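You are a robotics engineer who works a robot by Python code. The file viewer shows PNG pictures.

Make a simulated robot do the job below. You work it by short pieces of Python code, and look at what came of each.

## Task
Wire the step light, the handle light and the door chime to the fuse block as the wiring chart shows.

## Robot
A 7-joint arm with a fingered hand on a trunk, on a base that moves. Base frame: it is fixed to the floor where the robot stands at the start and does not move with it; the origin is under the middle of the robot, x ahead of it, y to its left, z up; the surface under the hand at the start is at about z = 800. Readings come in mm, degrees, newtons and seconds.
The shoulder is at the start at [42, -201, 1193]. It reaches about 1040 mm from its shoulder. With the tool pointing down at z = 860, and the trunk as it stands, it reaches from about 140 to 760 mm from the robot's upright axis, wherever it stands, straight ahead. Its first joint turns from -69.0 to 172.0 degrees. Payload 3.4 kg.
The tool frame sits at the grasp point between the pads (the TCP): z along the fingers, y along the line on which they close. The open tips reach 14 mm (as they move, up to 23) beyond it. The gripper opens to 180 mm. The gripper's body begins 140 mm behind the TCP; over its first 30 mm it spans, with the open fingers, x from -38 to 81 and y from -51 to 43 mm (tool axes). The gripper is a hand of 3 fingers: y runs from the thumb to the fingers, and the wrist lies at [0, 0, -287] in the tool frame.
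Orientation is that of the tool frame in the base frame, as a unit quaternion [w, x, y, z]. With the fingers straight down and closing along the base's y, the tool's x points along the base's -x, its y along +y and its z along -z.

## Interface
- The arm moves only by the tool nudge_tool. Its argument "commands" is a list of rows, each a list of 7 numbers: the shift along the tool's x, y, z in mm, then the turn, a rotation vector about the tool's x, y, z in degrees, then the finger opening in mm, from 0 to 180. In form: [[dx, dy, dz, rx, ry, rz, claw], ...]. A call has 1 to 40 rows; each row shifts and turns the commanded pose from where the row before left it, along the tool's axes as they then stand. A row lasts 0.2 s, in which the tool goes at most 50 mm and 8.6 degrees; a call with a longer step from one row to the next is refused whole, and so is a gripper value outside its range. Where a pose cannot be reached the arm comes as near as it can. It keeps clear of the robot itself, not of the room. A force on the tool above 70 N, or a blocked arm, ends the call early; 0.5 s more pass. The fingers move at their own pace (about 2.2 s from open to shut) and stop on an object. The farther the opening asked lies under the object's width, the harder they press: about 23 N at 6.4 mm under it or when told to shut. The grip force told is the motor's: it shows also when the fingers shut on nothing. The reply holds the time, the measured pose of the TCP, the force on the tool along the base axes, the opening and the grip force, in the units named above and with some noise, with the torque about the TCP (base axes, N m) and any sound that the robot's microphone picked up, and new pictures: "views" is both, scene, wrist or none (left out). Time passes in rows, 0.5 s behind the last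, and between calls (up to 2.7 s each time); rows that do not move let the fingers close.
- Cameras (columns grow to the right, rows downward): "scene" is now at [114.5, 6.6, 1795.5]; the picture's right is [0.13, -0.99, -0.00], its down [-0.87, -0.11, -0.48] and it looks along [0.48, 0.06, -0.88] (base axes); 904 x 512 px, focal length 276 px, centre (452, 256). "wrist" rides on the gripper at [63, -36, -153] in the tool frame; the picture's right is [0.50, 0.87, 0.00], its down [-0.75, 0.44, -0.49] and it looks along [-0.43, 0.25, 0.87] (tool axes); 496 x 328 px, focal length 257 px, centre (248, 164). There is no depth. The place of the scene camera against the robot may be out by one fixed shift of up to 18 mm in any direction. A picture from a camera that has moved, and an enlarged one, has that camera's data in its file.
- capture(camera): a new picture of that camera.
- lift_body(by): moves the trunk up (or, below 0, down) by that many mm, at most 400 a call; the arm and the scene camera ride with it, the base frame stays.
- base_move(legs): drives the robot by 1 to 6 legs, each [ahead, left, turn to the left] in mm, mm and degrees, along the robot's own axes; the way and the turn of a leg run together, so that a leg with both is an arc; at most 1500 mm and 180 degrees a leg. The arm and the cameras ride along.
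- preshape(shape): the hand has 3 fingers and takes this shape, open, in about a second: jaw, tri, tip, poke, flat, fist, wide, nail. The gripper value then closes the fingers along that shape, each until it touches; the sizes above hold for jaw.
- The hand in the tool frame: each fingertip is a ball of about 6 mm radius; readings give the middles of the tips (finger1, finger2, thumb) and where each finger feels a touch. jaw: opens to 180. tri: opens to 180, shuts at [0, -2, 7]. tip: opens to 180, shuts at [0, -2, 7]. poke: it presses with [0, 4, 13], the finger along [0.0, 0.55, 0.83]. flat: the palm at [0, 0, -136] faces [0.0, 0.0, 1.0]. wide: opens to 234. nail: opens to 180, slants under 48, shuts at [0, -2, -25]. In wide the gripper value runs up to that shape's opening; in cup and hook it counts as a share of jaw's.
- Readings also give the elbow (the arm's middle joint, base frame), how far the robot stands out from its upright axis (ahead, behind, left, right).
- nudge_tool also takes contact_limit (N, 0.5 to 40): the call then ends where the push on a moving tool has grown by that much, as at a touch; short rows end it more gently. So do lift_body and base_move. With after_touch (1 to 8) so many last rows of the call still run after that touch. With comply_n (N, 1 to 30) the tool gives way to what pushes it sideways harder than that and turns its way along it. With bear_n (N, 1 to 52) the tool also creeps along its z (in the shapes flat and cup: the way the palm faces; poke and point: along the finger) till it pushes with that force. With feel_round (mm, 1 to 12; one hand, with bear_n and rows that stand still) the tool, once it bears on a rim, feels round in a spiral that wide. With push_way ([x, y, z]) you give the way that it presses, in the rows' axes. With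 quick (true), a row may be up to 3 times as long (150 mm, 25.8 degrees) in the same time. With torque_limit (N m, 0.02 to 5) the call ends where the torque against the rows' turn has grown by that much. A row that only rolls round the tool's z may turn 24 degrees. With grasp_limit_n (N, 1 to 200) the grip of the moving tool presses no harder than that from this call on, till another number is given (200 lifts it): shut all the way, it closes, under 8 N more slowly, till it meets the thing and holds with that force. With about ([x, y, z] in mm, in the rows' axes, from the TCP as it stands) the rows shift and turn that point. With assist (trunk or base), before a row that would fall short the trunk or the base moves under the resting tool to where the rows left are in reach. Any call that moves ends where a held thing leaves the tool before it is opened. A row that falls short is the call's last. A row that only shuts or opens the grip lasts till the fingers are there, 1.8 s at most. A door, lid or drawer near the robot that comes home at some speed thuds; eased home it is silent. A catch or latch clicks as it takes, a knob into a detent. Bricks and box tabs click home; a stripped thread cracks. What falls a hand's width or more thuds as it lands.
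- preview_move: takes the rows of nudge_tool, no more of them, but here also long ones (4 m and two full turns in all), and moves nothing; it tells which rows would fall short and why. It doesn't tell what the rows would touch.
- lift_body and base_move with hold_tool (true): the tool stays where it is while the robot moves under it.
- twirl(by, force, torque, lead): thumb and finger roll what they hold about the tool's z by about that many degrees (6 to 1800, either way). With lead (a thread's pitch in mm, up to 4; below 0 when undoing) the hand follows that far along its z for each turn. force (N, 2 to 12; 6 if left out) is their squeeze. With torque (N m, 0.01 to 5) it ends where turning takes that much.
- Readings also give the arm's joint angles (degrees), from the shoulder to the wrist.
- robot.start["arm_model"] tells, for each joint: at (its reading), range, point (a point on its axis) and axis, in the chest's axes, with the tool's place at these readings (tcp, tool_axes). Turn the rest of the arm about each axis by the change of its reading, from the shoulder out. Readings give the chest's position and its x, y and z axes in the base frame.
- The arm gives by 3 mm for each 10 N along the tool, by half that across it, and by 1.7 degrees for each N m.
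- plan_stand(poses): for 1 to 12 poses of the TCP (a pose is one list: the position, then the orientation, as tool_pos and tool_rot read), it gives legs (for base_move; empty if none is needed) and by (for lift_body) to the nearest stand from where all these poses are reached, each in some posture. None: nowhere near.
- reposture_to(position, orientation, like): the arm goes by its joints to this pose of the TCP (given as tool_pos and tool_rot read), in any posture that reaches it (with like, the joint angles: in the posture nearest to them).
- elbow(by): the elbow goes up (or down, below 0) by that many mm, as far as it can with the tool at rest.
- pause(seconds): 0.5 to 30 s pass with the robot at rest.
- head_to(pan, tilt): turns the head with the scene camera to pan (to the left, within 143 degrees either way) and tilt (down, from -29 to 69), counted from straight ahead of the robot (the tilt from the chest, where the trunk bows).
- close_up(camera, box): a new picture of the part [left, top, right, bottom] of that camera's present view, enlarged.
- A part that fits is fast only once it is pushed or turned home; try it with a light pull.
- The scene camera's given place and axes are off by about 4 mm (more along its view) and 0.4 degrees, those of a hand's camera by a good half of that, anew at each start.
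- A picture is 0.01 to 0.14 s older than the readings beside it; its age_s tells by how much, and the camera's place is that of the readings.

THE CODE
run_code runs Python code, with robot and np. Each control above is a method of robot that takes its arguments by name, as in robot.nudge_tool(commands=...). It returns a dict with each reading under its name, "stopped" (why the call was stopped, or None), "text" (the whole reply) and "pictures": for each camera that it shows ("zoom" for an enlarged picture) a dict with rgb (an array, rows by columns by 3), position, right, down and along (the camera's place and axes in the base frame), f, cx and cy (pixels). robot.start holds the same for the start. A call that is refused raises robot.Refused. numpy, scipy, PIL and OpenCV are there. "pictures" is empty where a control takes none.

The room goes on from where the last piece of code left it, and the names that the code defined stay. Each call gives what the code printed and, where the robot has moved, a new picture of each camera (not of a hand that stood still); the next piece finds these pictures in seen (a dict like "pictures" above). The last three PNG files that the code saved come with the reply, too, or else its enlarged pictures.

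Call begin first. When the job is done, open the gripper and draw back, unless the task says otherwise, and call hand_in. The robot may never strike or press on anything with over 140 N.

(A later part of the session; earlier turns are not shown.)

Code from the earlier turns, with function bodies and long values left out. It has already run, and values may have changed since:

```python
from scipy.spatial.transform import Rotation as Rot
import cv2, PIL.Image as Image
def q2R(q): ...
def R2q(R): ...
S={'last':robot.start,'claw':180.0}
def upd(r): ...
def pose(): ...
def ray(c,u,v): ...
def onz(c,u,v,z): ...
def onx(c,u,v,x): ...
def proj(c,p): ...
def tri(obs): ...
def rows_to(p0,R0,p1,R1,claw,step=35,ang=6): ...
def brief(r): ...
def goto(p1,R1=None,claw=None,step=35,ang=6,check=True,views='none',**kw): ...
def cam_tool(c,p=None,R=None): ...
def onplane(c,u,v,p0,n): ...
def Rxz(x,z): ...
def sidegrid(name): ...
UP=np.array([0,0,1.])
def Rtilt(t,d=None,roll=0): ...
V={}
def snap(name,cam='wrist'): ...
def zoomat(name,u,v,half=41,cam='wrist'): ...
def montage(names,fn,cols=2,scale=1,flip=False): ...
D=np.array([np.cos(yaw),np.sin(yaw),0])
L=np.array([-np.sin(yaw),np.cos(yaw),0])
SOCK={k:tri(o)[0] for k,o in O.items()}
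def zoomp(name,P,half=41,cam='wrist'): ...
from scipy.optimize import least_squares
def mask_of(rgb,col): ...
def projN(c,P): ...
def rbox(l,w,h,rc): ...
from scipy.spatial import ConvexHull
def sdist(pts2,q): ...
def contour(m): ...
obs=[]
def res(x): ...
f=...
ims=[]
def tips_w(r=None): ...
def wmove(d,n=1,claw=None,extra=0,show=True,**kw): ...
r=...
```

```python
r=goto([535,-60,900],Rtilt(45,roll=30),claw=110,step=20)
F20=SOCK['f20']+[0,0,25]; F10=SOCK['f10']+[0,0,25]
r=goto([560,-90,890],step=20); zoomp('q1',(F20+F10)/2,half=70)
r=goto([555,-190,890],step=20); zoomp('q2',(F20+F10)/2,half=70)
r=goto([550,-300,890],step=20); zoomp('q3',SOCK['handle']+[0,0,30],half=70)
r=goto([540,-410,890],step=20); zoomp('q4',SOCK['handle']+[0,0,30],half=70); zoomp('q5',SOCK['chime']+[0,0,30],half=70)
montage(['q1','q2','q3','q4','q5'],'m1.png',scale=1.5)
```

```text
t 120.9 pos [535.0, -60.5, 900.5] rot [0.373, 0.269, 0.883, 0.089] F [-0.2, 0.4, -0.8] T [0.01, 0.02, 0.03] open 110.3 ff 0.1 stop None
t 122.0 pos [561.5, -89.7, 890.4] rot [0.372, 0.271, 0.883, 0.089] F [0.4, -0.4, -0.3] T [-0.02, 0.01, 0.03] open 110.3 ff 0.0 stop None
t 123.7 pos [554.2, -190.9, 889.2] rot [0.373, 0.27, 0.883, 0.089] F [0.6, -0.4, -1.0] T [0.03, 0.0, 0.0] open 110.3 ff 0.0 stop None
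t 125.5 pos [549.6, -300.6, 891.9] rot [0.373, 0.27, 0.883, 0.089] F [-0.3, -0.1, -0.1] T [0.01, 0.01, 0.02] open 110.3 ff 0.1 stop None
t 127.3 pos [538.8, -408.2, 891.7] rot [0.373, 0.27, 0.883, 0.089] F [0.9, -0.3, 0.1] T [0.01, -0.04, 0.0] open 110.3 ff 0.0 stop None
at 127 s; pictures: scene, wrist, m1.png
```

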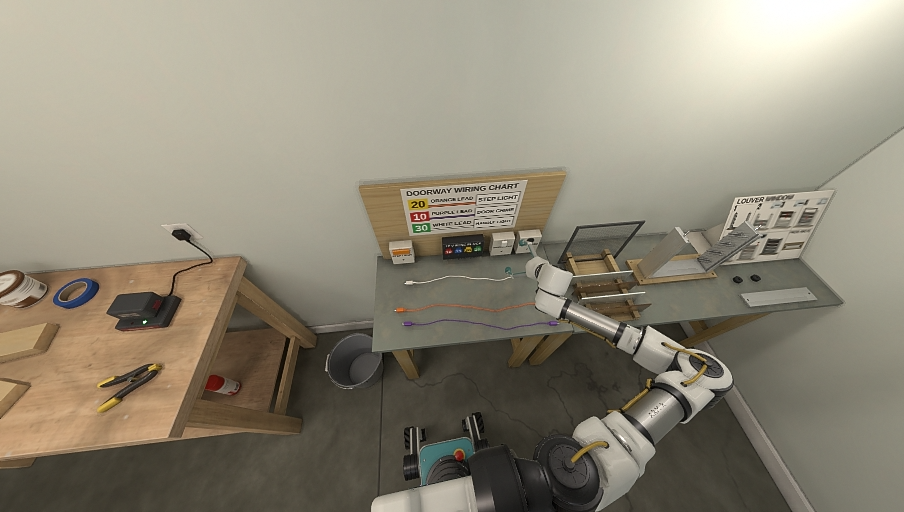

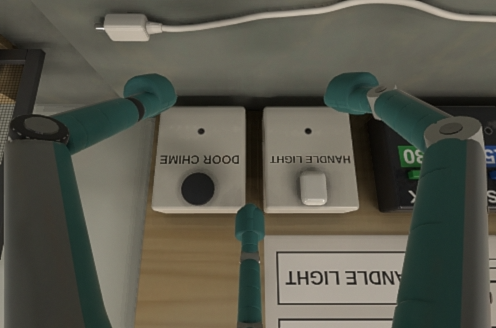

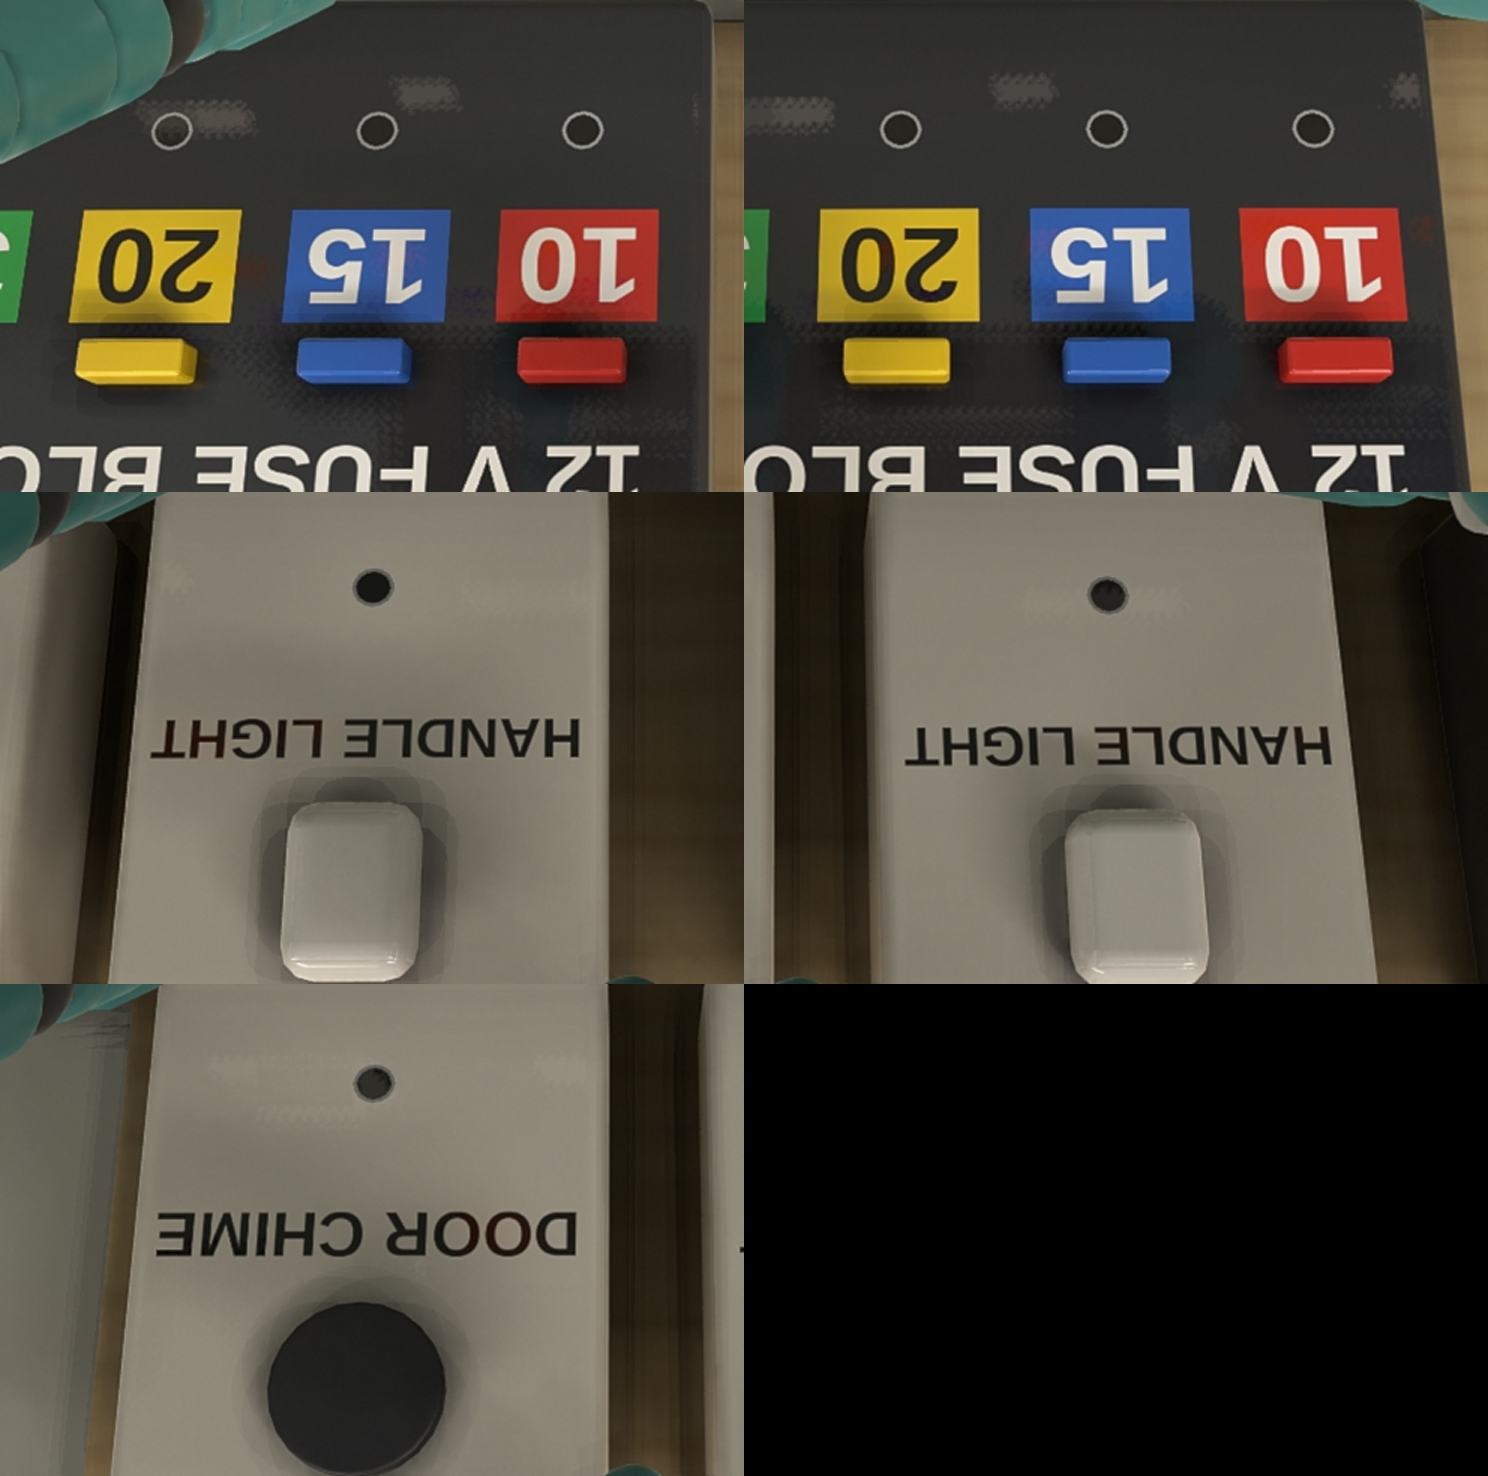

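```python
B=np.column_stack([D,L,UP])
def mp(n,x,y,k): return (V[n],(x-744*(k%2))/1.5,(y-492*(k//2))/1.5)
def tb(o):
    p,e=tri(o); return (B.T@p).round(1),[x.tolist() for x in e]
print('f20',tb([mp('q1',172,131,0),mp('q2',900.5,129,1)]))
print('f15',tb([mp('q1',377.5,130.5,0),mp('q2',1107,129,1)]))
print('f10',tb([mp('q1',583,130,0),mp('q2',1313,129,1)]))
print('fuse front bottom',tb([mp('q1',307,339,0),mp('q2',1067,339,1)]), 'front top',tb([mp('q1',351,370,0),mp('q2',1117,369,1)]))
print('handle',tb([mp('q3',373.5,587.5,2),mp('q4',1108,595,3)]))
print('knob front',tb([mp('q3',351,958,2),mp('q4',1145,962,3)]),tb([mp('q3',353,815,2),mp('q4',1137,822,3)]))
print('chime',B.T@onplane(*mp('q5',374,1083.5,4),D*654,D))
```

```text
f20 (array([ 655.7, -164.9,  843.6]), [[0.0, -0.7], [-0.1, 0.7]])
f15 (array([ 655. , -124.3,  844.1]), [[0.0, -0.6], [-0.1, 0.6]])
f10 (array([654.4, -83.9, 844.5]), [[0.0, -0.5], [-0.1, 0.5]])
fuse front bottom (array([ 651.5, -133.6,  887.1]), [[0.1, 0.1], [-0.1, -0.1]]) front top (array([ 650.2, -124.6,  893.2]), [[0.1, -0.3], [-0.1, 0.2]])
handle (array([ 651.1, -309.5,  844.6]), [[0.1, 2.2], [0.1, -2.3]])
knob front (array([ 645. , -309.4,  916.1]), [[-0.1, 1.6], [0.0, -1.7]]) (array([ 642.2, -309.6,  891.5]), [[-0.0, 2.4], [0.0, -2.4]])
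chime [ 654.   -419.4   843.68]
at 127 s; pictures: none, as the robot has not moved
```

```python
def ydir(a): return np.array([np.cos(np.radians(a)),np.sin(np.radians(a)),0])
def prev_path(wps,claw=30):
    p,R=pose(); rows=[]
    for p1,R1 in wps:
        rows+=rows_to(p,R,np.array(p1,float),R1,claw,step=400,ang=40); p,R=np.array(p1,float),R1
    print(len(rows),robot.preview_move(commands=rows)['text'].split('\n')[0])
r=goto([480,-300,940],claw=40,step=30)
for roll in (-90,150):
    print(roll)
    prev_path([([500,-150,950],Rtilt(55,roll=roll)),([540,20,900],Rtilt(55,ydir(84),roll)),([565,45,815],Rtilt(55,ydir(84),roll)),([565,45,880],Rtilt(55,ydir(84),roll)),([560,-245,860],Rtilt(55,roll=roll)),([615,-245,853],Rtilt(55,roll=roll))])
    prev_path([([500,-150,950],Rtilt(55,roll=roll)),([385,-420,900],Rtilt(55,ydir(-98),roll)),([385,-430,815],Rtilt(55,ydir(-98),roll)),([385,-430,880],Rtilt(55,ydir(-98),roll)),([560,-205,860],Rtilt(55,roll=roll)),([615,-205,853],Rtilt(55,roll=roll))])
    prev_path([([500,-150,950],Rtilt(55,roll=roll)),([300,-440,900],Rtilt(55,ydir(-98),roll)),([300,-450,815],Rtilt(55,ydir(-98),roll)),([300,-450,880],Rtilt(55,ydir(-98),roll)),([540,-460,860],Rtilt(55,roll=roll)),([600,-460,853],Rtilt(55,roll=roll))])
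    prev_path([([500,-150,950],Rtilt(55,roll=roll)),([450,90,900],Rtilt(55,ydir(84),roll)),([450,90,815],Rtilt(55,ydir(84),roll)),([450,90,880],Rtilt(55,ydir(84),roll)),([590,60,860],Rtilt(55,roll=roll)),([635,60,853],Rtilt(55,roll=roll))])
print(S['last']['joint angles'])
```

```text
t 128.8 pos [482.0, -299.9, 937.7] rot [0.373, 0.271, 0.883, 0.089] F [0.0, -1.6, -0.2] T [0.0, -0.02, -0.01] open 34.9 ff 0.0 stop None
-90
13 every row is in reach
13 every row is in reach
13 every row is in reach
13 every row is in reach
150
12 every row is in reach
12 every row is in reach
12 every row is in reach
12 every row is in reach
[72.0, 73.6, -84.9, 135.0, 30.0, -68.2, 17.6]
at 129 s; pictures: scene, wrist
```

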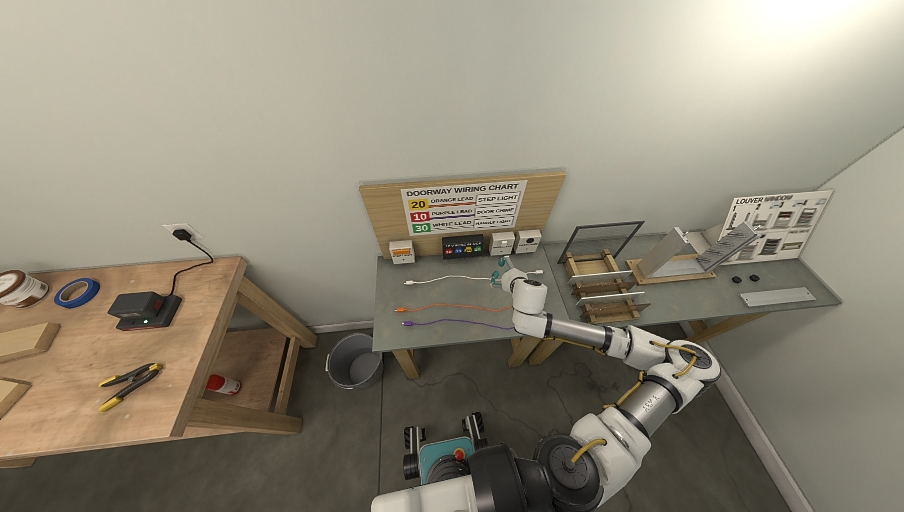

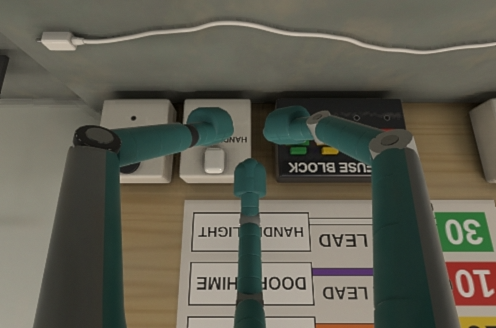

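```python
r=goto([500,-150,950],Rtilt(55,roll=-90),claw=60,step=30,ang=6); print(r['joint angles'],r['elbow'])
r=goto([520,10,920],Rtilt(55,ydir(84),-90),step=30,ang=5); print(r['joint angles'],r['elbow'])
P=np.array([565,48,807.])
r=goto([545,20,865],step=20); print(r['joint angles'],r['elbow'])
zoomp('w1',P)
```

```text
t 133.6 pos [499.1, -151.5, 949.0] rot [0.316, -0.606, 0.647, -0.339] F [0.0, 1.3, -0.1] T [0.0, 0.02, -0.04] open 59.5 ff 0.1 stop None
[89.7, 51.0, -110.9, 134.7, 14.3, -82.2, -77.5] [172.1, -481.9, 1162.9]
t 137.9 pos [519.6, 10.8, 920.8] rot [-0.461, 0.886, -0.046, 0.026] F [-0.9, 0.6, 0.4] T [0.0, 0.03, 0.07] open 59.5 ff 0.0 stop None
[116.5, 33.1, -147.8, 91.5, 21.7, 34.9, -117.5] [231.3, -395.1, 1277.9]
t 139.2 pos [544.5, 19.7, 865.9] rot [-0.461, 0.886, -0.046, 0.023] F [1.1, 0.5, 1.3] T [0.04, -0.01, 0.01] open 59.5 ff 0.0 stop None
[100.8, 32.6, -135.8, 78.3, 8.7, 36.9, -111.1] [246.0, -389.7, 1201.8]
at 139 s; pictures: scene, wrist, 186_zoom.png
```

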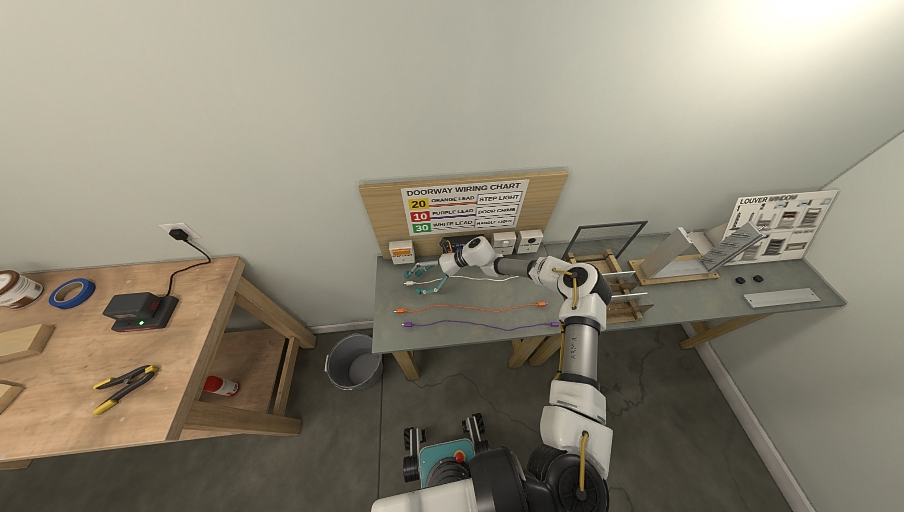

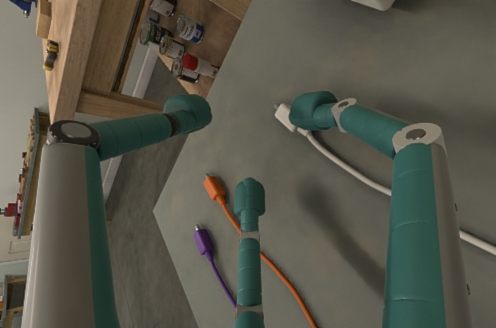

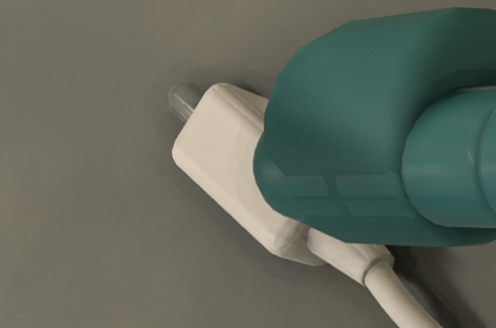

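```python
PL,PW,PH=27.6,13.8,13.0
def cyl(x0,x1,r0,r1):
    a=np.linspace(0,2*np.pi,24,endpoint=False)
    return np.concatenate([np.c_[np.full(24,x0),r0*np.cos(a),r0*np.sin(a)],np.c_[np.full(24,x1),r1*np.cos(a),r1*np.sin(a)]])
BODY=rbox(PL,PW,PH,2.2); PIN=np.concatenate([cyl(PL/2,PL/2+8,2.7,2.7),cyl(PL/2+8,PL/2+9.2,2.7,1.8)]); REL=cyl(-PL/2,-PL/2-10.3,4.0,2.8)
def overlay(c,pc,Rp,scale=2,extra=None):
    im=cv2.resize(c['rgb'],None,fx=scale,fy=scale,interpolation=cv2.INTER_CUBIC)
    for M,col in ((BODY,(0,255,255)),(PIN,(255,255,0)),(REL,(0,255,0))):
        pts=projN(c,M@Rp.T+pc)*scale
        cv2.polylines(im,[(pts[ConvexHull(pts).vertices]*16).round().astype(np.int32)],True,col,1,cv2.LINE_AA,4)
    if extra is not None:
        for u,v in extra: cv2.circle(im,(int(u*scale),int(v*scale)),1,(255,0,0),-1)
    return im
def teal(rgb):
    r,g,b=[rgb[...,i].astype(int) for i in range(3)]
    return ((g-r>12)&(b-r>6)).astype(np.uint8)
def score(rgb,col):
    f=cv2.GaussianBlur(rgb.astype(np.float32),(0,0),1.0); r,g,b=f[...,0],f[...,1],f[...,2]
    if col=='o': return (r-g)/(r+g+10)*200
    if col=='p': return (b-g)/(b+g+10)*200
    return r*0.5+ (r-g)*3
from scipy.ndimage import map_coordinates
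def edge_pts(c,pc,Rp,col,rng,thr):
    sc=score(c['rgb'],col); tl=cv2.dilate(teal(c['rgb']),np.ones((9,9)))
    pts=projN(c,BODY@Rp.T+pc); hv=pts[ConvexHull(pts).vertices]; hv2=np.vstack([hv,hv[:1]])
    seg=np.linalg.norm(np.diff(hv2,axis=0),axis=1); s=np.r_[0,np.cumsum(seg)]; out=[]
    rel=projN(c,REL@Rp.T+pc); pin=projN(c,PIN@Rp.T+pc); H,W=sc.shape
    for t in np.linspace(0,s[-1],120,endpoint=False):
        i=min(np.searchsorted(s,t,side='right')-1,len(seg)-1); q=hv2[i]+(hv2[i+1]-hv2[i])*(t-s[i])/seg[i]
        e=(hv2[i+1]-hv2[i])/seg[i]; n=np.array([e[1],-e[0]])
        if sdist(rel,q[None])[0]<3 : continue
        k=np.arange(-rng,rng+.01,0.5); Q=q+k[:,None]*n
        if Q[:,0].min()<1 or Q[:,1].min()<1 or Q[:,0].max()>W-2 or Q[:,1].max()>H-2: continue
        g=-np.gradient(map_coordinates(sc,[Q[:,1]-.5,Q[:,0]-.5],order=1),0.5)
        g[tl[Q[:,1].astype(int),Q[:,0].astype(int)]>0]=0
        j=np.argmax(g)
        if g[j]>thr and 0<j<len(k)-1 and g[j-1]>0 and g[j+1]>0: out.append(Q[j])
    return np.array(out).reshape(-1,2)
def fit_plug(cams,pc,Rp,col,sig=(5,5,5,10,10,10),rngs=(25,12,6,4),thr=2.5):
    # sig: prior sd, position in the cams' frame axes, rotation about the plug's own axes (deg)
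    sig=np.array(sig,float); x=np.zeros(6); pc=np.array(pc,float)
    def P_(x): return pc+x[:3],Rp@Rot.from_rotvec(np.radians(x[3:])).as_matrix()
    for rng in rngs:
        E=[edge_pts(c,*P_(x),col,rng*min(1,c['f']/np.linalg.norm(pc-c['position'])/8)+1,thr) for c in cams]
        def res(x):
            p,R=P_(x); return np.concatenate([sdist(projN(c,BODY@R.T+p),e)*0.5 for c,e in zip(cams,E) if len(e)]+[x/sig])
        f=least_squares(res,x,loss='soft_l1',f_scale=0.7); x=f.x
    print('fit dx',x,'n',[len(e) for e in E],'med px',round(2*np.median(abs(f.fun[:-6])),2))
    return (*P_(x),E)
def Ryaw(a): return Rot.from_euler('z',a,degrees=True).as_matrix()
def yaw_of(R): return np.degrees(np.arctan2(R[1,0],R[0,0]))
def pitch_of(R): return np.degrees(np.arcsin(R[2,0]))
r=goto([563,20,848],step=20); zoomp('w1',P)
pc,Rp,E=fit_plug([V['w1']],[565,48,806.8],Ryaw(84),'w',sig=(5,5,.01,.01,.01,10))
print(pc,yaw_of(Rp)); Image.fromarray(overlay(V['w1'],pc,Rp,extra=E[0])).save('o.png')
```

```text
t 140.1 pos [562.6, 20.5, 848.3] rot [-0.461, 0.886, -0.046, 0.023] F [1.1, 0.7, -0.1] T [-0.01, -0.02, 0.02] open 59.5 ff 0.0 stop None
fit dx [ 2.88 -4.19 -0.    0.    0.    1.63] n [106] med px 0.63
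[567.88  43.81 806.8 ] 85.63429275735142
at 140 s; pictures: scene, wrist, o.png
```

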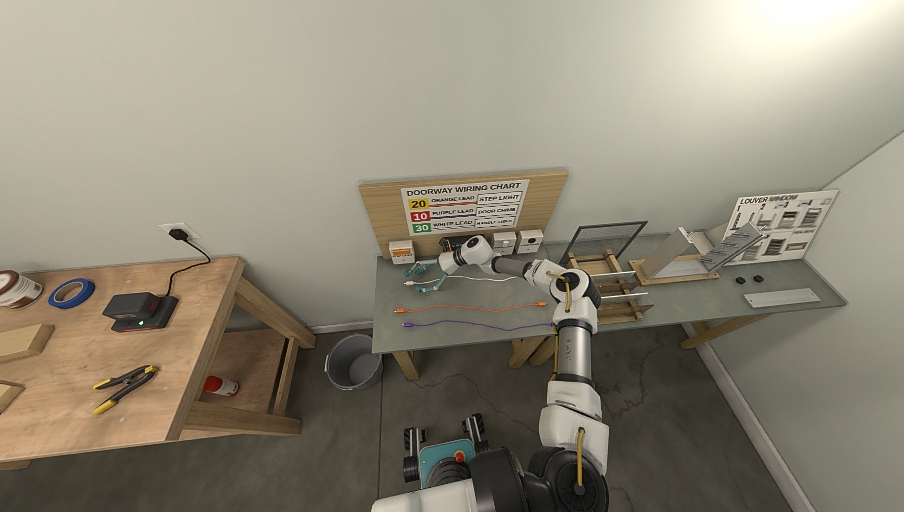

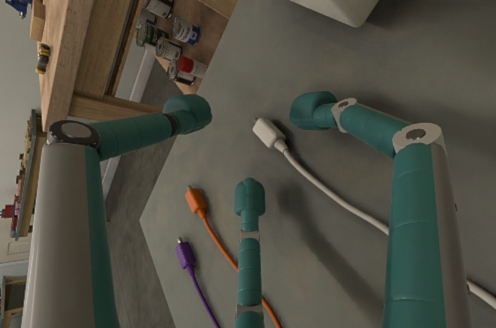

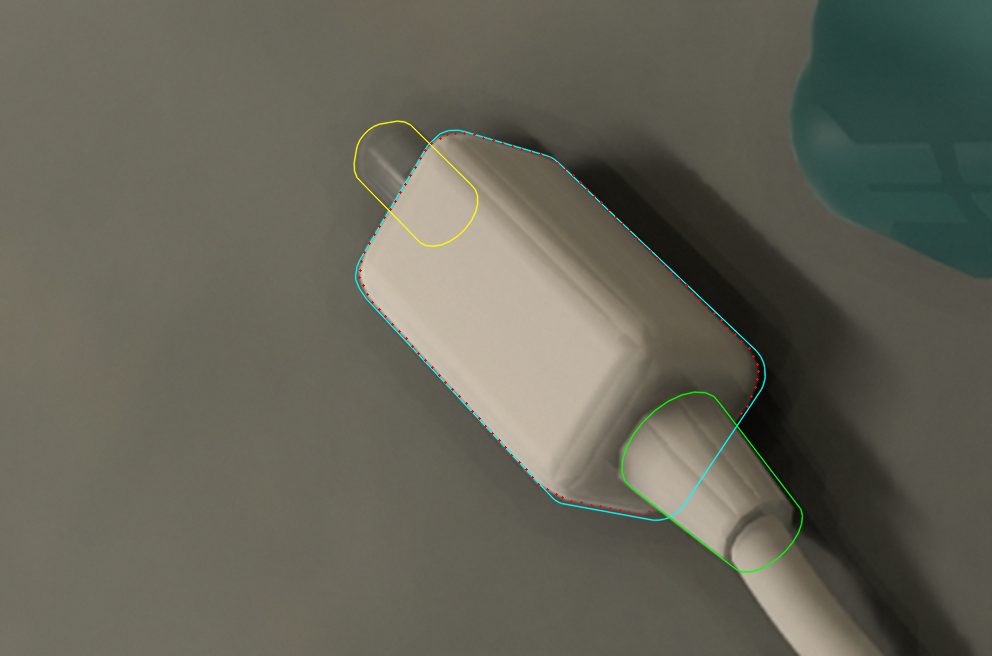

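```python
from scipy.signal import fftconvolve
SB={'f30':(654,-204,843.6),'f20':(654,-164,843.6),'f15':(654,-124,843.6),'f10':(654,-84,843.6),'handle':(654,-309.3,843.6),'chime':(654,-419,843.6),'step':(654,105.5,843.6)}
SOCK={k:B@np.array(v) for k,v in SB.items()}
def find_sock(c,k,P=None,rad=9):
    P=SOCK[k] if P is None else P
    g=np.arange(-rad-6,rad+6.01,0.1); A,Zz=np.meshgrid(g,g)
    W=P+A[...,None]*L+Zz[...,None]*UP; uv=projN(c,W)
    gray=c['rgb'].astype(np.float32).mean(2)
    pat=map_coordinates(gray,[uv[...,1]-.5,uv[...,0]-.5],order=1,mode='nearest')
    tl=map_coordinates(teal(c['rgb']).astype(float),[uv[...,1]-.5,uv[...,0]-.5],order=1,mode='constant',cval=1)
    t=np.arange(-6,6.01,0.1); rr=np.hypot(*np.meshgrid(t,t))
    if k[0]=='f': T=np.exp(-((rr-3.5)/0.35)**2); M=(rr>2)&(rr<5)
    else: T=1/(1+np.exp(-(rr-3.4)/0.25)); M=rr<5.5
    T=(T-T[M].mean())*M; T/=np.linalg.norm(T); n=M.sum()
    num=fftconvolve(pat,T,'valid'); s1=fftconvolve(pat,M*1.,'valid'); s2=fftconvolve(pat**2,M*1.,'valid')
    ncc=num/np.sqrt(np.maximum(s2-s1**2/n,n*4)); ncc[fftconvolve(tl,M*1.,'valid')>n*0.03]=0
    i,j=np.unravel_index(np.argmax(ncc),ncc.shape)
    Wp=P+(j*0.1-rad)*L+(i*0.1-rad)*UP
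    return proj(c,Wp),ncc[i,j],Wp
CAL=[]
def look_socks(keys,half=41):
    c0=robot.capture(camera='wrist')['pictures']['wrist']; tl=teal(c0['rgb']); out=[]
    for k in keys:
        u,v=proj(c0,SOCK[k])
        if (SOCK[k]-c0['position'])@c0['along']<50 or not(12<u<484 and 12<v<316) or tl[int(v),int(u)]: continue
        z=zoomat('tmp',u,v,half); uv,q,Wp=find_sock(z,k)
        out.append((k,round(float(q),2),(B.T@Wp)[1:].round(1).tolist()))
        if q>0.7: CAL.append((k,{a:b for a,b in z.items() if a!='rgb'},uv))
    print(out)
r=goto([520,-20,930],step=25)
r=goto([520,-100,930],Rtilt(55,roll=-90),claw=110,step=25,ang=5)
for pos,R1 in [([560,-150,880],Rtilt(55,roll=-90)),([590,-210,870],Rtilt(55,roll=-90)),([560,-330,880],Rtilt(55,roll=-90)),([560,-430,880],Rtilt(55,roll=-90)),
               ([540,-380,900],Rtilt(55,roll=-30)),([560,-230,900],Rtilt(55,roll=-30)),([560,-170,900],Rtilt(55,roll=30)),([560,-350,900],Rtilt(55,roll=30))]:
    r=goto(pos,R1,step=25,ang=5); upd(robot.pause(seconds=0.5)); look_socks(SOCK)
```

```text
t 141.5 pos [520.1, -20.6, 928.9] rot [-0.46, 0.886, -0.047, 0.024] F [0.2, 0.2, 0.0] T [0.0, -0.02, -0.01] open 59.5 ff 0.1 stop None
t 145.8 pos [520.7, -98.9, 930.3] rot [0.317, -0.605, 0.647, -0.34] F [0.4, 0.8, -0.1] T [0.01, 0.0, -0.02] open 109.9 ff 0.0 stop None
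t 147.1 pos [559.0, -149.7, 880.8] rot [0.315, -0.607, 0.649, -0.334] F [-1.2, 0.5, -0.7] T [-0.03, 0.01, -0.02] open 109.9 ff 0.1 stop None
[('f20', 0.8, [-166.4, 840.2]), ('f15', 0.81, [-125.5, 840.2]), ('f10', 0.82, [-84.7, 840.2]), ('step', 0.99, [108.7, 840.0])]
t 148.8 pos [590.2, -209.0, 869.8] rot [0.317, -0.604, 0.649, -0.337] F [0.5, 0.9, 1.2] T [-0.03, 0.0, 0.02] open 109.9 ff 0.1 stop None
[('f30', 0.79, [-205.3, 838.7]), ('f20', 0.81, [-164.5, 838.7]), ('f15', 0.82, [-123.8, 838.7]), ('f10', 0.83, [-83.1, 838.7]), ('step', 0.99, [109.1, 838.7])]
t 151.1 pos [560.5, -330.7, 879.1] rot [0.317, -0.604, 0.649, -0.337] F [-0.7, -0.1, 0.2] T [-0.02, -0.02, 0.01] open 109.9 ff 0.1 stop None
[('f30', 0.88, [-205.2, 840.7]), ('f20', 0.88, [-164.9, 840.8]), ('f15', 0.88, [-124.7, 840.9]), ('f10', 0.87, [-84.6, 841.0]), ('handle', 0.99, [-311.3, 840.4])]
t 152.9 pos [559.1, -432.8, 880.2] rot [0.314, -0.607, 0.648, -0.337] F [0.0, -0.4, -0.4] T [0.01, 0.0, 0.0] open 109.9 ff 0.0 stop None
[('f30', 0.85, [-201.7, 838.5]), ('f20', 0.82, [-161.2, 838.6]), ('f15', 0.83, [-120.9, 838.7]), ('f10', 0.82, [-80.7, 838.8]), ('handle', 0.99, [-308.1, 838.1]), ('chime', 0.98, [-420.3, 837.8])]
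t 156.5 pos [541.1, -379.0, 899.9] rot [0.44, -0.202, 0.865, -0.133] F [0.4, -0.8, 1.0] T [0.02, -0.01, -0.01] open 109.9 ff 0.1 stop None
[('f30', 0.81, [-201.9, 841.7]), ('f20', 0.83, [-161.2, 841.8]), ('f15', 0.79, [-120.4, 841.8]), ('f10', 0.83, [-79.8, 841.9]), ('handle', 0.99, [-308.8, 841.5]), ('chime', 0.99, [-420.6, 841.4])]
t 158.8 pos [558.7, -227.5, 900.1] rot [0.442, -0.2, 0.864, -0.136] F [1.1, 0.4, 0.8] T [-0.04, 0.0, 0.03] open 109.9 ff 0.1 stop None
[('f30', 0.84, [-204.1, 840.2]), ('f20', 0.85, [-163.7, 840.2]), ('f15', 0.86, [-123.1, 840.3]), ('f10', 0.84, [-82.6, 840.3]), ('step', 1.0, [109.7, 840.6])]
t 162.5 pos [562.1, -172.1, 901.2] rot [0.451, 0.26, 0.847, 0.104] F [-0.3, 0.0, 0.3] T [0.02, 0.04, -0.01] open 109.9 ff 0.0 stop None
[('f30', 0.18, [-198.6, 840.5]), ('f20', 0.88, [-164.8, 843.1]), ('f15', 0.88, [-124.4, 843.2]), ('f10', 0.88, [-84.0, 843.2]), ('handle', 0.99, [-310.6, 842.7])]
t 165.1 pos [559.1, -350.5, 903.8] rot [0.45, 0.258, 0.848, 0.103] F [-0.7, -0.4, 0.3] T [-0.01, 0.03, -0.02] open 109.9 ff 0.2 stop None
[('f15', 0.86, [-122.7, 843.5]), ('handle', 0.99, [-310.1, 843.1])]
at 166 s; pictures: scene, wrist, 260_zoom.png, 265_zoom.png, 266_zoom.png
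```

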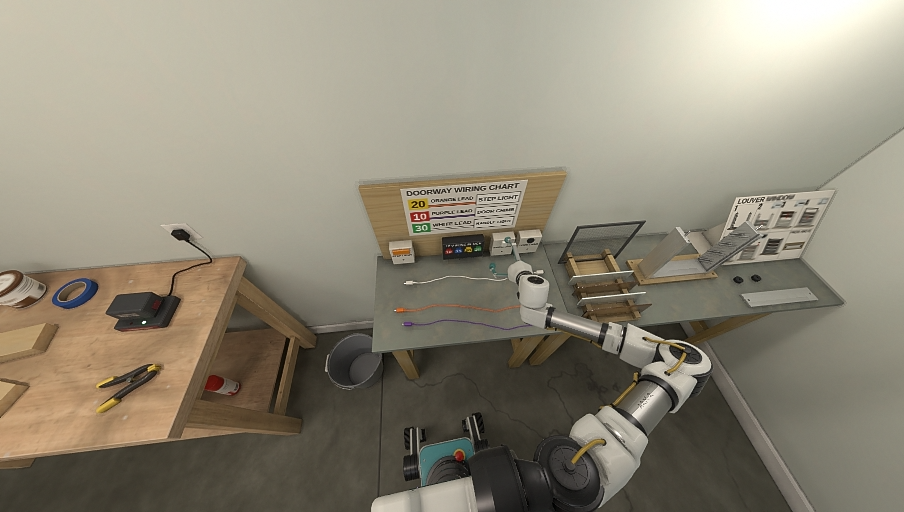

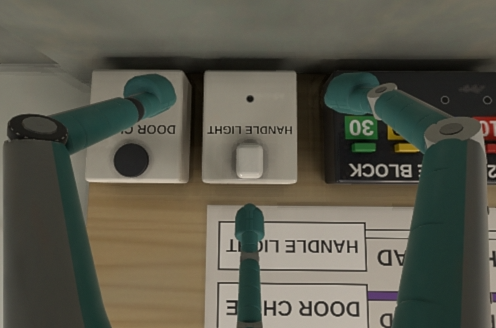

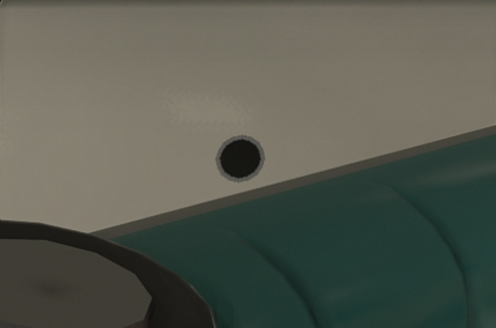

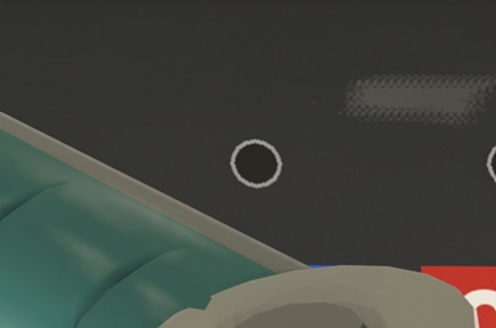

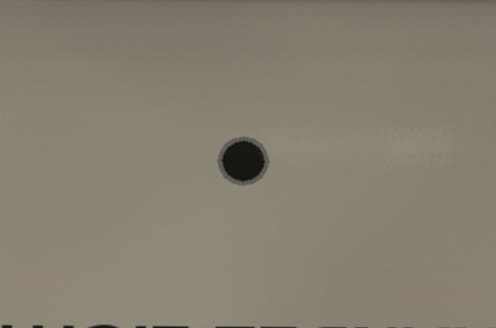

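```python
CAMX=np.zeros(6)
def corr(c,x=None):
    x=CAMX if x is None else x
    p,R=c['pose']; d=dict(c); dR=R@Rot.from_rotvec(np.radians(x[3:6])).as_matrix()@R.T
    d['position']=np.array(c['position'])+R@x[:3]
    for k in ('right','down','along'): d[k]=dR@np.array(c[k])
    return d
keys=list(SB)
extra=[('f20',*mp('q1',172,131,0)),('f20',*mp('q2',900.5,129,1)),('f15',*mp('q1',377.5,130.5,0)),('f15',*mp('q2',1107,129,1)),('f10',*mp('q1',583,130,0)),('f10',*mp('q2',1313,129,1)),('handle',*mp('q3',373.5,587.5,2)),('handle',*mp('q4',1108,595,3)),('chime',*mp('q5',374,1083.5,4)),
 ('handle',V['s1b'],247.5,171.5),('chime',V['s1a'],241.5,164),('f30',V['s1c'],54,167),('f20',V['s1c'],261,167),('f15',V['s1c'],469,167),('step',V['s4'],284,143),('step',V['s5'],196,146.5)]
ALL=CAL+[(k,c,np.array([u,v])) for k,c,u,v in extra]
pid={};[pid.setdefault(tuple(np.round(c['pose'][0])),len(pid)) for k,c,uv in ALL]
def model(x):
    Bx=Ryaw(x[6]); return {k:Bx@np.array([x[7]+(0 if k[0]=='f' else x[9]),x[10+i],x[8]]) for i,k in enumerate(keys)}
def res(x):
    M=model(x); out=[]
    for k,c,uv in ALL:
        i=pid[tuple(np.round(c['pose'][0]))]; e=x[17+3*i:20+3*i]
        cc=corr(c,x[:6]); dist=np.linalg.norm(M[k]-cc['position'])
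        out+=list((proj(cc,M[k]+e)-uv)/c['f']*dist/(0.15 if c['f']>500 else 0.5))
    return np.r_[out,x[:3]/2.5,x[3:6]/0.3,x[17:]/0.7,x[9]/1]
x0=np.r_[np.zeros(6),-3.9,654,843,0,[SB[k][1] for k in keys],np.zeros(3*len(pid))]
f=least_squares(res,x0); x=f.x
print('cam',x[:6],'yaw',x[6],'D,z,dD',x[7:10],'L',dict(zip(keys,x[10:17].round(1))))
print('rms',np.sqrt(np.mean(f.fun[:2*len(ALL)]**2))); print(x[17:].reshape(-1,3))
print('sd',np.sqrt(np.diag(np.linalg.inv(f.jac.T@f.jac)))[:17])
```

```text
cam [ 0.56 -0.45  2.02  0.31 -0.19  0.01] yaw -3.982895177514493 D,z,dD [653.83 842.45  -0.33] L {'f30': np.float64(-205.2), 'f20': np.float64(-165.2), 'f15': np.float64(-125.1), 'f10': np.float64(-85.1), 'handle': np.float64(-310.4), 'chime': np.float64(-420.4), 'step': np.float64(104.7)}
rms 0.3843472419626564
[[-1.07 -0.11  1.36]
 [-0.03  0.48 -0.77]
 [ 0.96 -0.42  0.42]
 [-0.31  0.36 -0.57]
 [-0.58 -0.39  0.74]
 [ 0.61  0.14 -1.26]
 [ 0.03 -0.1  -0.44]
 [-0.07 -0.4  -0.3 ]
 [ 0.5   0.47  0.84]
 [-0.23 -0.19  0.5 ]
 [-0.26  0.03 -0.63]
 [ 0.46  0.45  0.15]
 [ 0.05 -0.12 -0.03]
 [-0.33 -0.06 -0.58]
 [ 0.28 -0.13  0.57]]
sd [0.38 0.44 1.53 0.07 0.07 0.05 0.09 1.16 1.01 0.09 1.02 1.01 1.02 1.03 1.06 1.18 1.2 ]
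at 166 s; pictures: none, as the robot has not moved
```

```python
CAMX=x[:6].copy(); SOCK=model(x)
yaw=np.radians(x[6]); D=np.array([np.cos(yaw),np.sin(yaw),0]); L=np.array([-np.sin(yaw),np.cos(yaw),0]); B=np.column_stack([D,L,UP])
def wz(P,half=41):
    c=robot.capture(camera='wrist')['pictures']['wrist']; c['pose']=pose(); u,v=proj(corr(c),P)
    return corr(zoomat('tmp',u,v,half))
print(fit_plug([corr(V['w1'])],pc,Rp,'w',sig=(5,5,.01,.01,.01,10))[0])
r=goto([510,-200,940],claw=44,step=30)
r=goto([510,-120,940],Rtilt(55,roll=-90),step=30,ang=7)
r=goto([540,10,910],Rtilt(55,ydir(85.5),-90),step=30,ang=6)
r=goto([565,25,843],step=20); upd(robot.pause(seconds=0.5))
c=wz(pc)
pc,Rp,E=fit_plug([c],pc,Rp,'w',sig=(5,5,.01,.01,.01,10))
print(pc,yaw_of(Rp)); Image.fromarray(overlay(c,pc,Rp,extra=E[0])).save('o.png')
```

```text
fit dx [ 0.15  2.67 -0.    0.    0.    0.23] n [106] med px 0.66
[568.03  46.48 806.8 ]
t 167.4 pos [509.7, -199.8, 938.2] rot [0.451, 0.259, 0.848, 0.102] F [0.2, 1.0, -0.3] T [-0.02, 0.02, -0.01] open 45.4 ff 0.0 stop None
t 171.6 pos [510.9, -119.8, 940.2] rot [0.314, -0.605, 0.65, -0.335] F [-0.2, 0.3, 0.8] T [0.02, 0.0, -0.01] open 45.8 ff 0.0 stop None
t 175.2 pos [537.8, 10.3, 909.0] rot [-0.461, 0.887, -0.033, 0.02] F [-0.1, 0.2, -0.5] T [0.01, -0.01, 0.0] open 45.8 ff 0.0 stop None
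t 176.5 pos [567.3, 23.7, 844.4] rot [-0.461, 0.887, -0.033, 0.018] F [-0.2, -0.6, -1.2] T [0.01, -0.02, 0.02] open 45.8 ff 0.0 stop None
fit dx [-1.48  2.8  -0.    0.    0.    0.29] n [106] med px 0.78
[566.4   46.61 806.8 ] 85.92354836062809
at 177 s; pictures: scene, wrist, o.png
```

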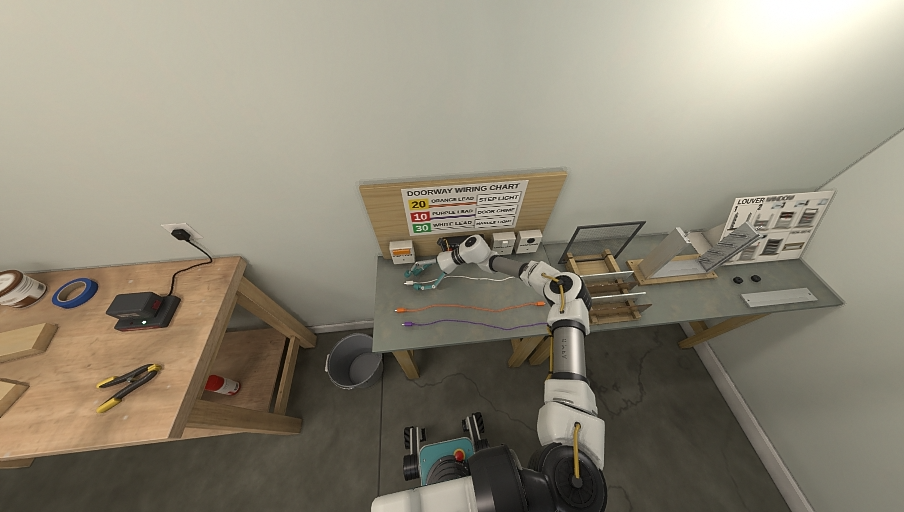

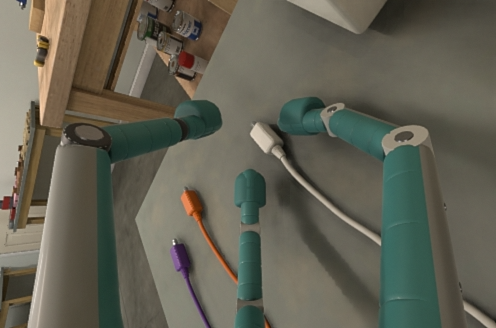

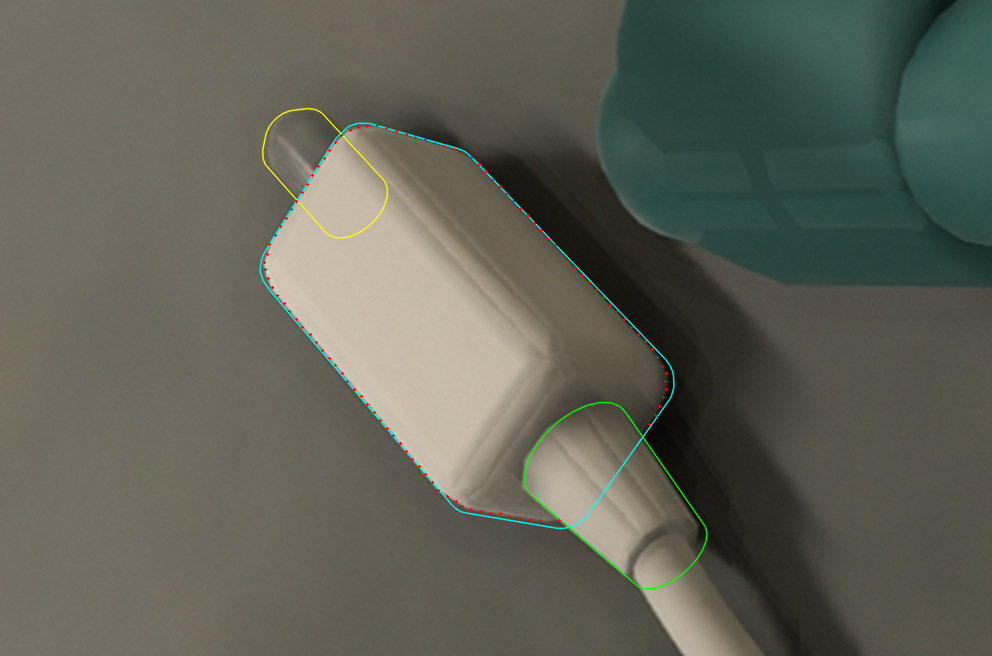

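```python
TILT=55
def grasp_pose(pc,Rp,back=7.0,z=809,t=None):
    a=ydir(yaw_of(Rp)); R=Rtilt(TILT if t is None else t,a,-90); G=pc-a*(PL/2-back); G[2]=z
    return G-R@np.array([0,7.5,7]),R
def settle(pt,Rt=None,tol=0.6,n=3):
    for i in range(n):
        p,R=pose()
        if np.linalg.norm(p-pt)<tol and (Rt is None or Rot.from_matrix(R.T@Rt).magnitude()<0.006): break
        rows=rows_to(p,R,np.array(pt,float),R if Rt is None else Rt,S['claw'],10,3)+[[0,0,0,0,0,0,float(S['claw'])]]
        upd(robot.nudge_tool(commands=rows,views='none'))
    brief(S['last'])
pg,Rg=grasp_pose(pc,Rp); print(pg)
r=goto(pg+[0,0,14],Rg,claw=28,step=10); settle(pg+[0,0,14],Rg)
r=wmove([0,0,-15],n=15,contact_limit=2); print(r['fingertips'],r.get('touch')); print(tips_w())
c=wz(pc); pc2,Rp2,E=fit_plug([c],pc,Rp,'w',sig=(5,5,.01,.01,.01,10),rngs=(12,6,4))
print(pc2,yaw_of(Rp2)); Image.fromarray(overlay(c,pc2,Rp2,extra=E[0])).save('o.png')
Rq=Ryaw(yaw_of(Rp2)); print('tips in plug frame',(tips_w()-pc2)@Rq)
```

```text
[565.82  38.4  819.16]
t 178.0 pos [565.3, 38.9, 833.2] rot [-0.463, 0.886, -0.031, 0.013] F [-0.1, 0.3, 0.1] T [-0.04, 0.01, -0.03] open 28.8 ff 0.0 stop None
t 179.9 pos [566.0, 37.6, 831.8] rot [-0.463, 0.885, -0.03, 0.015] F [0.1, -0.4, -0.2] T [-0.01, 0.02, 0.01] open 29.0 ff 0.0 stop None
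t 183.5 pos [566.3, 39.4, 818.1] rot [-0.463, 0.886, -0.03, 0.015] F [-0.3, -0.5, 1.4] T [0.0, -0.03, -0.03] open 28.2 ff 0.0 stop stopped in row 15: the force on the tool changed by as much as was asked; the commanded pose now lies on the row's line, as far along as the tool got
[[16.7, 9.1, 6.6], [-18.6, 10.1, 6.9], [0.2, -20.9, 7.0]] [[23.1, 17.4, 9.0], [-24.8, 18.0, 7.2], None]
[[582.96  38.5  806.84]
 [547.72  40.54 805.89]
 [567.7   57.03 831.26]]
fit dx [-0.39  0.72 -0.    0.    0.   -0.12] n [100] med px 0.52
[566.01  47.33 806.8 ] 85.80037232859901
tips in plug frame [[ -7.56 -17.55   0.04]
 [ -8.1   17.75  -0.91]
 [  9.8   -0.97  24.46]]
at 183 s; pictures: scene, wrist, o.png
```

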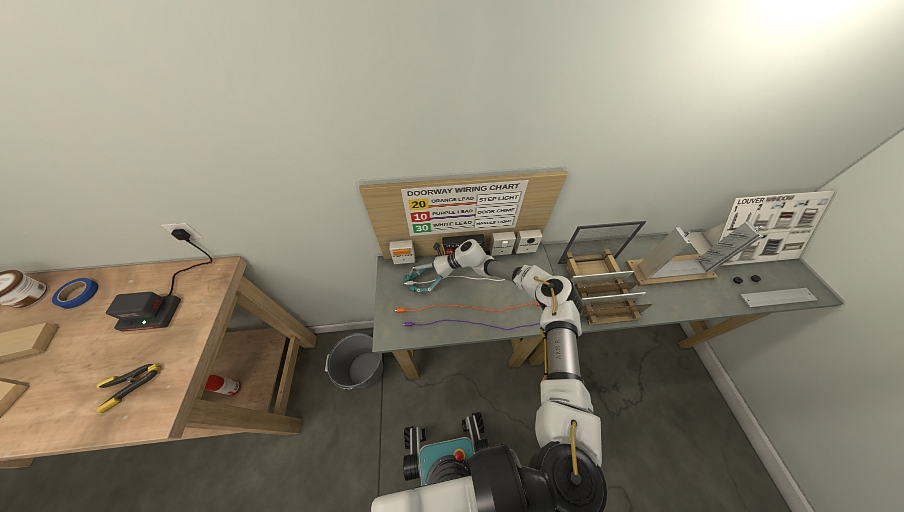

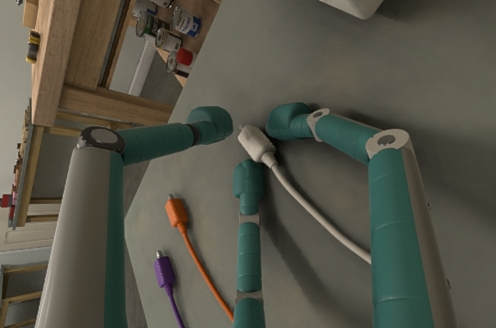

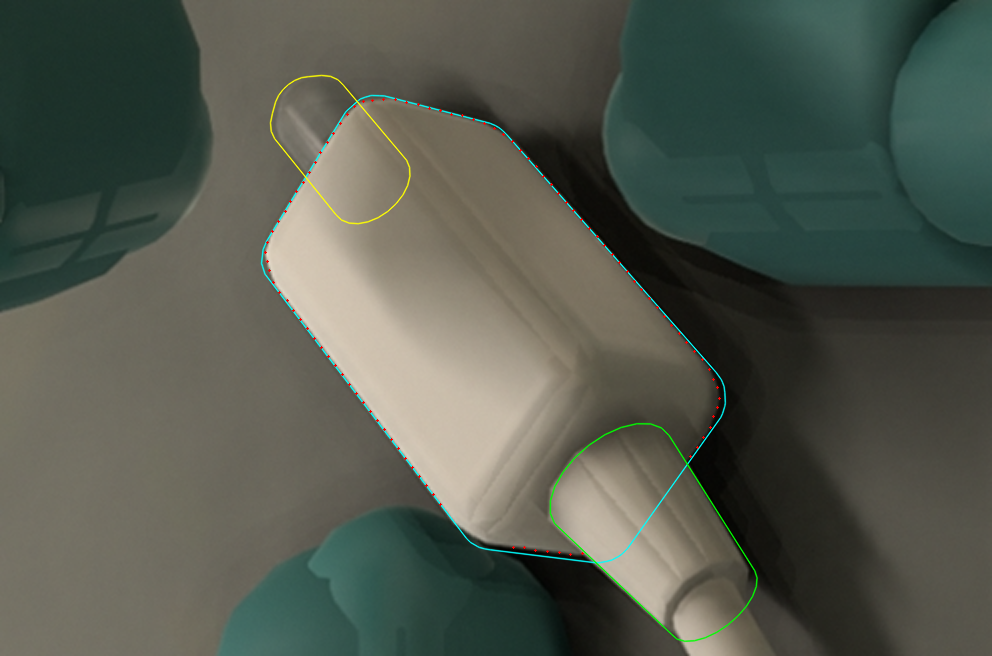

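```python
def grip(o,n=3,**kw):
    S['claw']=o; r=upd(robot.nudge_tool(commands=[[0,0,0,0,0,0,float(o)]]*n,views='none',**kw)); brief(r); print('   tips',r['fingertips'],'touch',r.get('touch')); return r
def inhand(col,pt,Rt,sig=(2,2,2,6,10,6),rngs=(14,8,5,4)):
    p,R=pose(); c=wz(p+R@pt); ct=cam_tool(c,*c['pose'])
    pt2,Rt2,E=fit_plug([ct],pt,Rt,col,sig=sig,rngs=rngs)
    Rw=R@Rt2; print('in hand',pt2,'world yaw %.1f pitch %.1f roll %.1f'%(yaw_of(Rw),pitch_of(Rw),np.degrees(np.arcsin(Rw[2,1]))))
    return pt2,Rt2,overlay(ct,pt2,Rt2,scale=1.5,extra=E[0])
p,R=pose(); pt=R.T@(pc2-p); Rt=R.T@Rp2; ims=[]
for o in (17,12,7):
    grip(o); a_,b_,im=inhand('w',pt,Rt); ims.append(im)
montage(ims,'o.png')
```

```text
t 184.9 pos [566.4, 39.5, 817.8] rot [-0.463, 0.886, -0.03, 0.015] F [0.7, 0.0, 0.0] T [-0.02, 0.01, 0.02] open 18.0 ff 0.1 stop None
   tips [[14.1, 8.1, 8.2], [-14.5, 8.2, 8.2], [0.0, -15.1, 6.9]] touch None
fit dx [ 0.73 -0.32  1.37 -0.6   0.71 -1.26] n [65] med px 0.42
in hand [-0.07  4.45 14.3 ] world yaw 84.5 pitch -0.7 roll -0.6
t 186.4 pos [566.5, 39.4, 817.7] rot [-0.463, 0.886, -0.03, 0.015] F [-0.3, 0.3, -0.3] T [-0.03, -0.02, -0.01] open 14.8 ff 10.6 stop None
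   tips [[10.5, 2.2, 5.7], [-11.4, 3.1, 5.7], [0.5, -7.1, 3.7]] touch [[7.3, 2.8, 6.6], [-6.8, 2.4, 6.7], [0.5, -2.8, 6.3]]
fit dx [ 0.4  -3.12  0.51 -0.26  4.1  -2.2 ] n [11] med px 0.06
in hand [-0.4   1.66 13.44] world yaw 83.6 pitch -4.1 roll -0.3
t 187.2 pos [566.5, 39.4, 817.7] rot [-0.463, 0.886, -0.03, 0.015] F [0.1, -0.9, -0.2] T [0.02, -0.02, -0.02] open 14.8 ff 23.3 stop None
   tips [[9.7, 2.7, 5.7], [-9.7, 2.6, 6.8], [-0.3, -3.7, 3.4]] touch [[6.5, 3.4, 6.1], [-6.8, 3.6, 6.0], [0.3, -0.6, 5.1]]
fit dx [-0.13 -0.57  1.14  4.06 -4.34 -5.45] n [8] med px 0.64
in hand [-0.93  4.2  14.07] world yaw 80.2 pitch 4.1 roll 4.3
at 187 s; pictures: scene, wrist, o.png
```

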